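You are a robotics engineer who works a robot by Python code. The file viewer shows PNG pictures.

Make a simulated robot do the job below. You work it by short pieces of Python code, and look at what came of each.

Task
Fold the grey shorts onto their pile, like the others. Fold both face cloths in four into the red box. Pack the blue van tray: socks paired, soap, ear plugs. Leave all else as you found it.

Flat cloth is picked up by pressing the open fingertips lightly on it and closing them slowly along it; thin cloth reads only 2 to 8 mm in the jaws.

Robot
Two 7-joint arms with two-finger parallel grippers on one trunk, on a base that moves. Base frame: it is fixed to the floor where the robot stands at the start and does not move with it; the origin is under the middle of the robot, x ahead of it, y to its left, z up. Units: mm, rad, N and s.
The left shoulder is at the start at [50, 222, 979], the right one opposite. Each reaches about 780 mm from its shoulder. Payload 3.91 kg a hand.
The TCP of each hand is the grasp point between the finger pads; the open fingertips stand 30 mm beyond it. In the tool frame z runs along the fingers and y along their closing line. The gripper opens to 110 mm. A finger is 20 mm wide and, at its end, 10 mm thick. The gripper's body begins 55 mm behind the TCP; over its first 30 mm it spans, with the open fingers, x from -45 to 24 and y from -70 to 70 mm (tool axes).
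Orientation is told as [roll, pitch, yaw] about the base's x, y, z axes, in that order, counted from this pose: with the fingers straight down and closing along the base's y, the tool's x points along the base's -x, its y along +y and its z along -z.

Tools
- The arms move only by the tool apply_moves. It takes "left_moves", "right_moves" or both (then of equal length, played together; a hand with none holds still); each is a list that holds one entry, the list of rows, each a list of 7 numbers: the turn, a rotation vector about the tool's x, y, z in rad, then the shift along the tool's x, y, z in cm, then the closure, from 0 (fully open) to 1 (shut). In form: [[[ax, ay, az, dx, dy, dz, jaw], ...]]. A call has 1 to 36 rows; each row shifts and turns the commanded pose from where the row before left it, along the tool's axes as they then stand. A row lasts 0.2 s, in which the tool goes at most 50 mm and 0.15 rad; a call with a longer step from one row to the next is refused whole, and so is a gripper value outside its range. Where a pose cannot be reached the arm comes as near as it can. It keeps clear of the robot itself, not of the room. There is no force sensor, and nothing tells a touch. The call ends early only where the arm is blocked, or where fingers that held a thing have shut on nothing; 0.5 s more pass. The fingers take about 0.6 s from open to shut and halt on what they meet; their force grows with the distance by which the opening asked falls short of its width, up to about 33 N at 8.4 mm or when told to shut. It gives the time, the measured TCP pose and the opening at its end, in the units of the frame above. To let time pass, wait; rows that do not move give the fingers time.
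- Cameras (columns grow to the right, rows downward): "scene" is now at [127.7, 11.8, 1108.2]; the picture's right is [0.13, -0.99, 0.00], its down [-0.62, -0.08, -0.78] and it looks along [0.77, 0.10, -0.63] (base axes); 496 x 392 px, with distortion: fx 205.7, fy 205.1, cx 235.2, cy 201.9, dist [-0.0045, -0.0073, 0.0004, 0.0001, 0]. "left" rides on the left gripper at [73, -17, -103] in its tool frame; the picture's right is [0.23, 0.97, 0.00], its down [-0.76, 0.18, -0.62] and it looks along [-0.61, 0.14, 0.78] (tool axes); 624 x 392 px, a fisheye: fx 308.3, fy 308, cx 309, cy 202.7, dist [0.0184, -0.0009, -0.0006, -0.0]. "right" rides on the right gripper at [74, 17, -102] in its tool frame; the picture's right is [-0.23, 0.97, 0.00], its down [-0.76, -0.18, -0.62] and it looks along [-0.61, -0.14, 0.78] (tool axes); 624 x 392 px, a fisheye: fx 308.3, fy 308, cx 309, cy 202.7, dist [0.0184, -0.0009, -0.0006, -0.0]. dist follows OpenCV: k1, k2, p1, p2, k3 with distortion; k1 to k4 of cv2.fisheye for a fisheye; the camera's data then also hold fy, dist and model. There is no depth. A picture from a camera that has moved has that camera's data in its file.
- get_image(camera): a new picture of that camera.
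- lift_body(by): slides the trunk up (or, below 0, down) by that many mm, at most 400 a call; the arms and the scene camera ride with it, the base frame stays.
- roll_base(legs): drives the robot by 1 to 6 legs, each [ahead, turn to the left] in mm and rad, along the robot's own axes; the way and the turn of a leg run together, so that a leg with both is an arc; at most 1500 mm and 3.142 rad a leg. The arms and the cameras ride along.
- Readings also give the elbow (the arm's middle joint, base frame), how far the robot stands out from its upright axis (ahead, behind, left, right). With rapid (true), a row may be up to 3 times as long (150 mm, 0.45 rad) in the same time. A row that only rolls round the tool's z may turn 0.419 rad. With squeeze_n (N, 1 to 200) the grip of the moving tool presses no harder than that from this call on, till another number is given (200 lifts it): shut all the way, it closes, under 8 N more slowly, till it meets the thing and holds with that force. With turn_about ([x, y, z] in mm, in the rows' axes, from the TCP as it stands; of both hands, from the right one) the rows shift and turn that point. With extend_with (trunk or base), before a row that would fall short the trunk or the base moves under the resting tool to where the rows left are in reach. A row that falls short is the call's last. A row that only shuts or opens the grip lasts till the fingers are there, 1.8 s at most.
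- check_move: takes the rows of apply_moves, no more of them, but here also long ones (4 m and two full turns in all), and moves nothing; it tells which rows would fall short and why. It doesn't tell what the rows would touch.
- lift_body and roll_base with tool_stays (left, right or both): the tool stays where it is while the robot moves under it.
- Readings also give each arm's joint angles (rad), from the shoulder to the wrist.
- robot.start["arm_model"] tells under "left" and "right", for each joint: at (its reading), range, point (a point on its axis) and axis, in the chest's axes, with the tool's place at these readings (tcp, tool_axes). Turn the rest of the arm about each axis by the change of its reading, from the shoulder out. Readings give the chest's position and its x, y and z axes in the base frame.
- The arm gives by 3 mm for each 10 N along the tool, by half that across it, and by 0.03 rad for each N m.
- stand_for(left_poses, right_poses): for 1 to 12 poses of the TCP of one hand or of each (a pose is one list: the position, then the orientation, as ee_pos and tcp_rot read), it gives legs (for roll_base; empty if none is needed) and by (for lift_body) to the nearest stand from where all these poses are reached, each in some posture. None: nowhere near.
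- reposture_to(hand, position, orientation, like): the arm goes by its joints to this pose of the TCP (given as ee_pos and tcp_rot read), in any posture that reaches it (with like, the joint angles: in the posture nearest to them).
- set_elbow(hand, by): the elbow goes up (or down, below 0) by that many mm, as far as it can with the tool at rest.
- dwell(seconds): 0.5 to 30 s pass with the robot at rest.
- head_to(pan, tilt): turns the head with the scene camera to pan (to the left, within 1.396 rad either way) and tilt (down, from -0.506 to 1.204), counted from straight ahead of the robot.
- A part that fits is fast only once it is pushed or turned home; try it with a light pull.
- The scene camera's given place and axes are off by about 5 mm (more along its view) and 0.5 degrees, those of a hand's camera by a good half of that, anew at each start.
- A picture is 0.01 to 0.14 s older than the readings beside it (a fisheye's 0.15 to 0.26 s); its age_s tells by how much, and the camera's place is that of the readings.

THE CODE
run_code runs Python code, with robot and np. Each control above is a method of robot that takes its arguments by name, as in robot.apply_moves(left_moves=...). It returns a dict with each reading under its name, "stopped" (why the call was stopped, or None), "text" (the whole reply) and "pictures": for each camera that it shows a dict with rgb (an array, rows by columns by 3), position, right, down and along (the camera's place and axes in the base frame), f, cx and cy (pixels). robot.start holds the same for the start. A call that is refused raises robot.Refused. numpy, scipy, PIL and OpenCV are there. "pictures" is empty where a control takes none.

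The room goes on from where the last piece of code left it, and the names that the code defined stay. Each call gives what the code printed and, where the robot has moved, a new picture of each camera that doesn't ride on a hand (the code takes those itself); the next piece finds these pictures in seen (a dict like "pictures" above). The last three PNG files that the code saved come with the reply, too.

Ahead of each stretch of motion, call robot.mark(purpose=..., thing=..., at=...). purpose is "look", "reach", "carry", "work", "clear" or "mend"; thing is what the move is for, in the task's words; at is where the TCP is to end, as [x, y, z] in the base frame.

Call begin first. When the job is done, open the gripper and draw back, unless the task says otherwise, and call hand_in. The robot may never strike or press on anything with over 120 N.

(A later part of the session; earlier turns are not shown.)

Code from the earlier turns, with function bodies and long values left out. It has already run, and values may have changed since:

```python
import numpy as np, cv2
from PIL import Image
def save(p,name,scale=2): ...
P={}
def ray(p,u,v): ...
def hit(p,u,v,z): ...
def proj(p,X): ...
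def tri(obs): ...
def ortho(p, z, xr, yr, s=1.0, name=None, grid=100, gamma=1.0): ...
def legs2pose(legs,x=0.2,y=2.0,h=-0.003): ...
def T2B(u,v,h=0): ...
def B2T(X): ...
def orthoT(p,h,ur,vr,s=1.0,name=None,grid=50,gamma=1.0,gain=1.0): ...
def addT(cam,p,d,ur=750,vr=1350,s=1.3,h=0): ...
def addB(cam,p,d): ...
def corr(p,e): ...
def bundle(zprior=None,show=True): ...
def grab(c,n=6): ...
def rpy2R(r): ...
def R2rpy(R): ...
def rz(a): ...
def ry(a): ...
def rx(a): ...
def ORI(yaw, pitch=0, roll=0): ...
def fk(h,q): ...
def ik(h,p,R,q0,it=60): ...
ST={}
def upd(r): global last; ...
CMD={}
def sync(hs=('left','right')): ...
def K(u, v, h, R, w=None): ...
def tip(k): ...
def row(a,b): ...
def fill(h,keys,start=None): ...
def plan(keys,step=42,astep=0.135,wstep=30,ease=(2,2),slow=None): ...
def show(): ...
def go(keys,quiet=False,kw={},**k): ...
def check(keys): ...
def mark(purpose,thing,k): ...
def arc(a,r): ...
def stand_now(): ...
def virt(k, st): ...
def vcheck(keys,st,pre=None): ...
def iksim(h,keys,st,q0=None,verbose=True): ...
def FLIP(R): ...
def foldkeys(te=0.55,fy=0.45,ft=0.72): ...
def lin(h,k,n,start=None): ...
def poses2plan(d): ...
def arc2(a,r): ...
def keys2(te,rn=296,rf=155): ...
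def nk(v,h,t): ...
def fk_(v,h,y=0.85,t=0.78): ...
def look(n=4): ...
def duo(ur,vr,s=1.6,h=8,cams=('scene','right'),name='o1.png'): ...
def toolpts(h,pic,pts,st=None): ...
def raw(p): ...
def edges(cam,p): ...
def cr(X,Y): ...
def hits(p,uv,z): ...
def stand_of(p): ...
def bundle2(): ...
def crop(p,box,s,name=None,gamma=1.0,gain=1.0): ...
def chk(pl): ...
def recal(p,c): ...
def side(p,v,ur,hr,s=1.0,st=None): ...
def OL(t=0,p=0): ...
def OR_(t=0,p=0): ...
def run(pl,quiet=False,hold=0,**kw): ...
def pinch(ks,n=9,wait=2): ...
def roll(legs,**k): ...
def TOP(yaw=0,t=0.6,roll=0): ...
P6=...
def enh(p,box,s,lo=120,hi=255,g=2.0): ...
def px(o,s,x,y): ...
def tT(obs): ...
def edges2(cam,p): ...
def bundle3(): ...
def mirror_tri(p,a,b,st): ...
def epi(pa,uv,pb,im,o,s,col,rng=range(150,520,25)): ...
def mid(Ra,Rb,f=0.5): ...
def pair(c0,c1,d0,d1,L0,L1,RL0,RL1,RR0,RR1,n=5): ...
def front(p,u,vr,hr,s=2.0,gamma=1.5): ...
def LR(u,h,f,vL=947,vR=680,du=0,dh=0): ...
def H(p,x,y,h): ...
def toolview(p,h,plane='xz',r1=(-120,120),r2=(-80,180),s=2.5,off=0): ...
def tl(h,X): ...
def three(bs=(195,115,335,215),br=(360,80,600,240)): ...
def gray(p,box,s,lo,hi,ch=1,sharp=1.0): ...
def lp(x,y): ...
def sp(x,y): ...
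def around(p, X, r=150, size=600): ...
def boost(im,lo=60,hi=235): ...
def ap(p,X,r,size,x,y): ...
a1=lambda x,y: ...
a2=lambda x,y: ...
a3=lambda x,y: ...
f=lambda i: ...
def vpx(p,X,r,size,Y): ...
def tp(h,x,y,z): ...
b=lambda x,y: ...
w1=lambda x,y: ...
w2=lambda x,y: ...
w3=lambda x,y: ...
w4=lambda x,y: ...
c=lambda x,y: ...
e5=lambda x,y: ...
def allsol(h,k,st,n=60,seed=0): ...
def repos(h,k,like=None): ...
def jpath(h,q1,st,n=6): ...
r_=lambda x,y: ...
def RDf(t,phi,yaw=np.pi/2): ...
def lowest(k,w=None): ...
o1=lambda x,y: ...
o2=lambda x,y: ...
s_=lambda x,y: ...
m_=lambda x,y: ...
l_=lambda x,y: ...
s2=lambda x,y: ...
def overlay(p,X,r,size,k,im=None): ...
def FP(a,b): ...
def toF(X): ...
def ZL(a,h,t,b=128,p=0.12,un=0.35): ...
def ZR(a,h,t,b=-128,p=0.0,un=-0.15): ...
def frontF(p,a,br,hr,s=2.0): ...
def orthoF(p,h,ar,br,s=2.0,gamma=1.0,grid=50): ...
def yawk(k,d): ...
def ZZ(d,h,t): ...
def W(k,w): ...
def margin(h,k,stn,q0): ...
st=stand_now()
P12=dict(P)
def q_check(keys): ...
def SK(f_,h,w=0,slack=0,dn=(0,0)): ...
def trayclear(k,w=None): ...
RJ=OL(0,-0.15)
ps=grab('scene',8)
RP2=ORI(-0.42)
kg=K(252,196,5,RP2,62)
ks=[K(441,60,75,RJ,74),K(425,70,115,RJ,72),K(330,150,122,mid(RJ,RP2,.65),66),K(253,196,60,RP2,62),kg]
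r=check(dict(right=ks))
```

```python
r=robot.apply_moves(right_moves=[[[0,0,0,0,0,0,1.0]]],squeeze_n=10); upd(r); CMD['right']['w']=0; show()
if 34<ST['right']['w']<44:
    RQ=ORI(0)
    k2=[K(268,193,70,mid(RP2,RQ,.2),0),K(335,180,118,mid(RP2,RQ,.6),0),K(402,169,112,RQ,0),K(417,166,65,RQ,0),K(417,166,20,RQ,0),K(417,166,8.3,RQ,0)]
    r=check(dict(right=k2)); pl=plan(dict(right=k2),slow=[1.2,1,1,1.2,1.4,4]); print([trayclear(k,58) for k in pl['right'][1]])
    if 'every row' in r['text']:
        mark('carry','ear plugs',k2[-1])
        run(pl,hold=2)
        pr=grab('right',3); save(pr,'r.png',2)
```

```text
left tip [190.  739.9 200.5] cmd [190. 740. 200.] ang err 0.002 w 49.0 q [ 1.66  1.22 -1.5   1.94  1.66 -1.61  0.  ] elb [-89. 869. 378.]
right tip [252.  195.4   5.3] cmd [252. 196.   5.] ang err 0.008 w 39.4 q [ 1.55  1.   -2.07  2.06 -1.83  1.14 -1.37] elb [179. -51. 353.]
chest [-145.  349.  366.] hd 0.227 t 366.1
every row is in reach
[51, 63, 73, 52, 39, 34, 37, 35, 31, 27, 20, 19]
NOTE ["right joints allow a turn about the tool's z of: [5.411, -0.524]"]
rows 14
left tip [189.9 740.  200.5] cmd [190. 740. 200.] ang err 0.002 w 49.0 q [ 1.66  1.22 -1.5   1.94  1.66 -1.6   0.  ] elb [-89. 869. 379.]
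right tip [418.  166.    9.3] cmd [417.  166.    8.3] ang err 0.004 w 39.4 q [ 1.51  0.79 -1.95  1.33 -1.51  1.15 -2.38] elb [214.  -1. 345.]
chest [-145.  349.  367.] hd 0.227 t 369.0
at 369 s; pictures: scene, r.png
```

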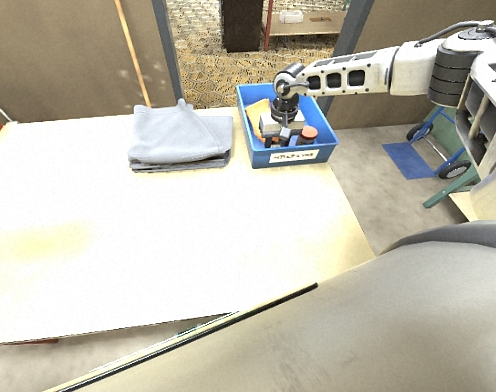

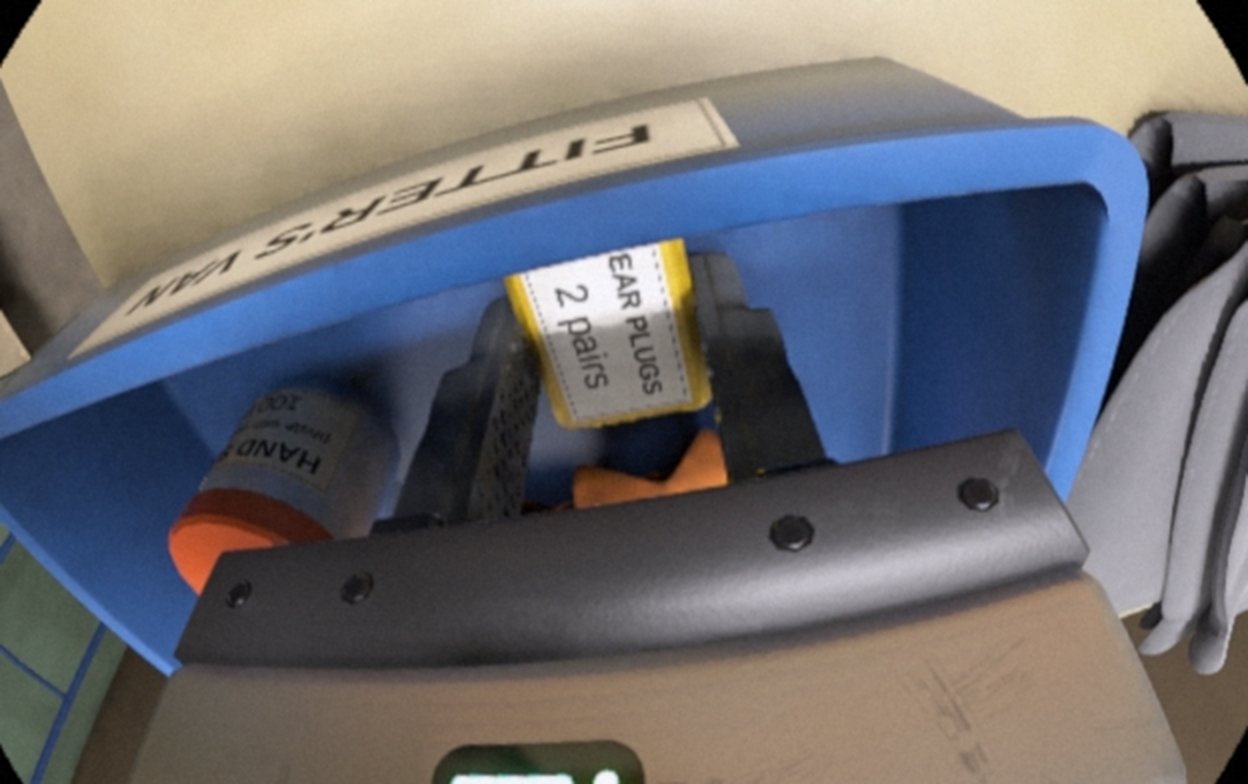

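```python
ks=[K(417,166,70,RQ,60),K(412,175,150,ORI(0,-.1),70),K(400,200,235,ORI(0,-.3),80)]
r=check(dict(right=ks))
mark('clear','ear plugs',ks[-1])
CMD['right']['w']=39.4
run(poses2plan(dict(right=[K(417,166,9,RQ,59)])),quiet=True,squeeze_n=200)
run(plan(dict(right=ks),slow=[1.4,1,1]),hold=2)
look(8)
save(P['scene'],'s.png',2); save(P['right'],'r.png',2); save(P['left'],'l.png',2)
```

```text
every row is in reach
NOTE ["right joints allow a turn about the tool's z of: [5.411, -0.524]"]
NOTE ["right joints allow a turn about the tool's z of: [5.585, -0.524]"]
rows 11
left tip [190.  739.8 200.6] cmd [190. 740. 200.] ang err 0.003 w 49.0 q [ 1.66  1.22 -1.5   1.94  1.66 -1.61  0.  ] elb [-89. 869. 379.]
right tip [400.4 200.1 235.4] cmd [400. 200. 235.] ang err 0.009 w 79.0 q [ 1.84  0.64 -1.8   1.09 -1.16  1.85 -2.46] elb [227.  40. 429.]
chest [-145.  349.  366.] hd 0.227 t 372.0
at 372 s; pictures: scene, s.png, r.png, l.png
```

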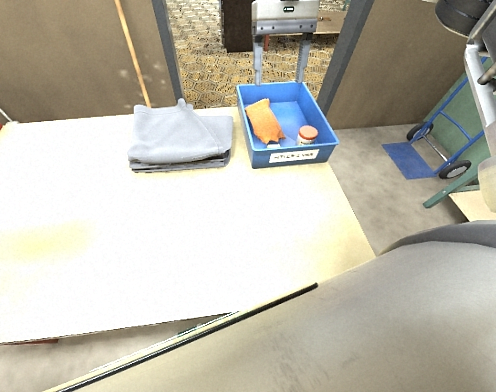

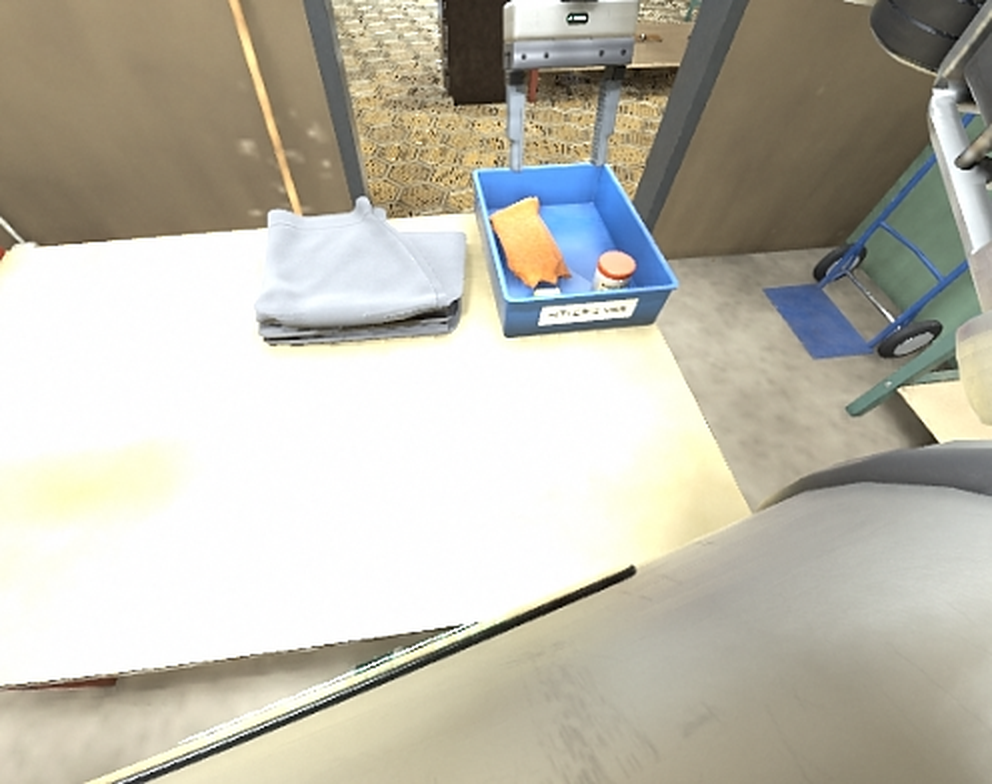

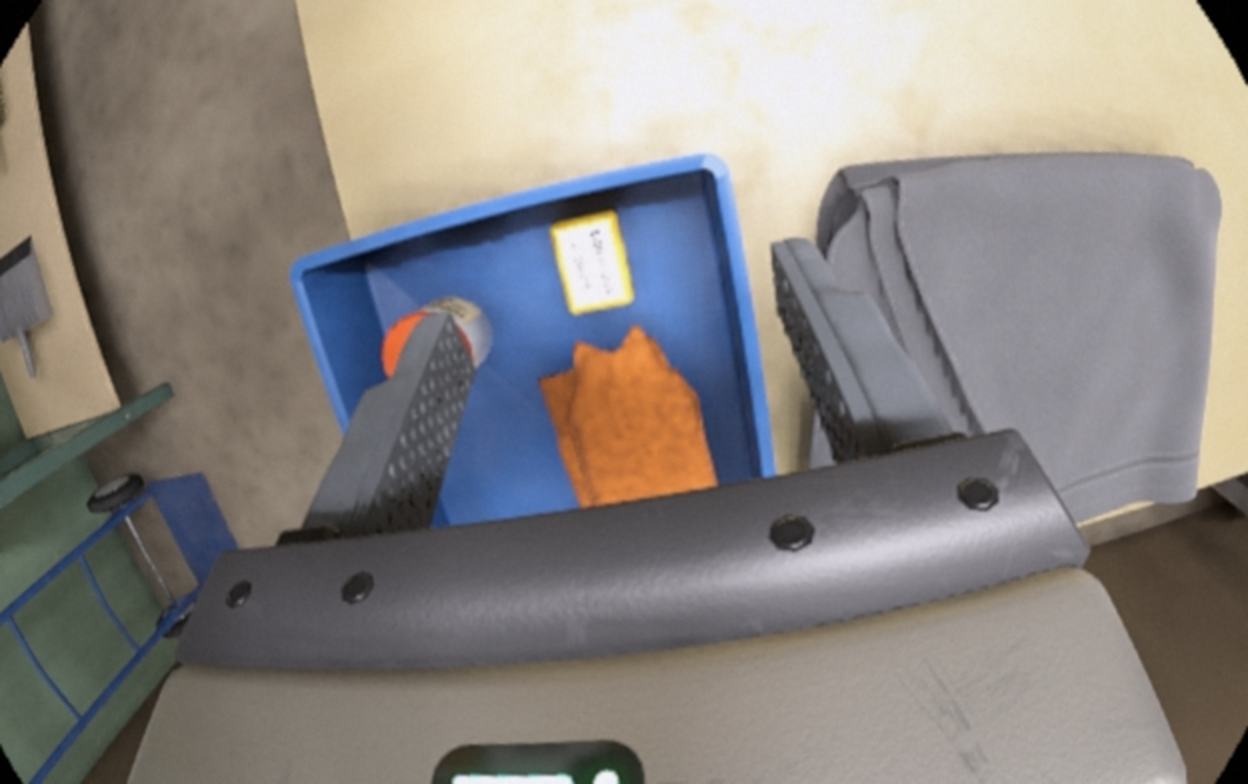

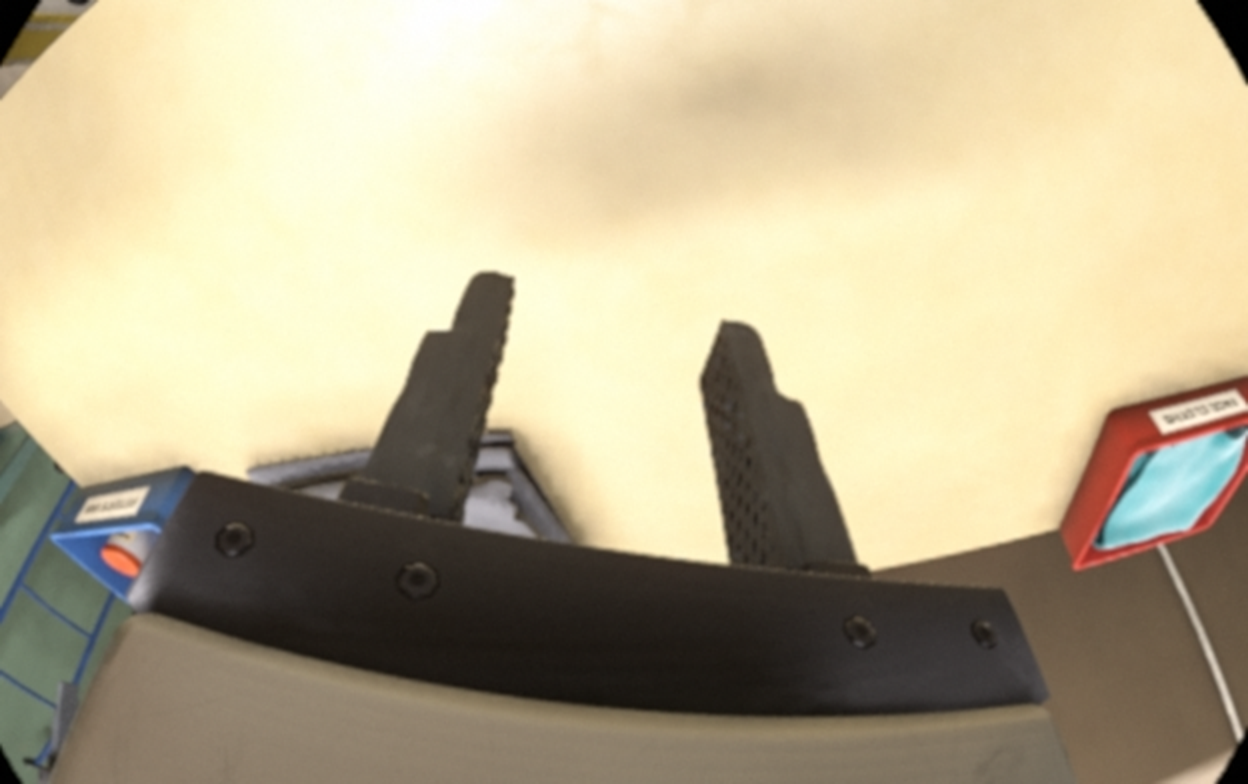

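Request:
hand_in()

```text
Handed in.
```

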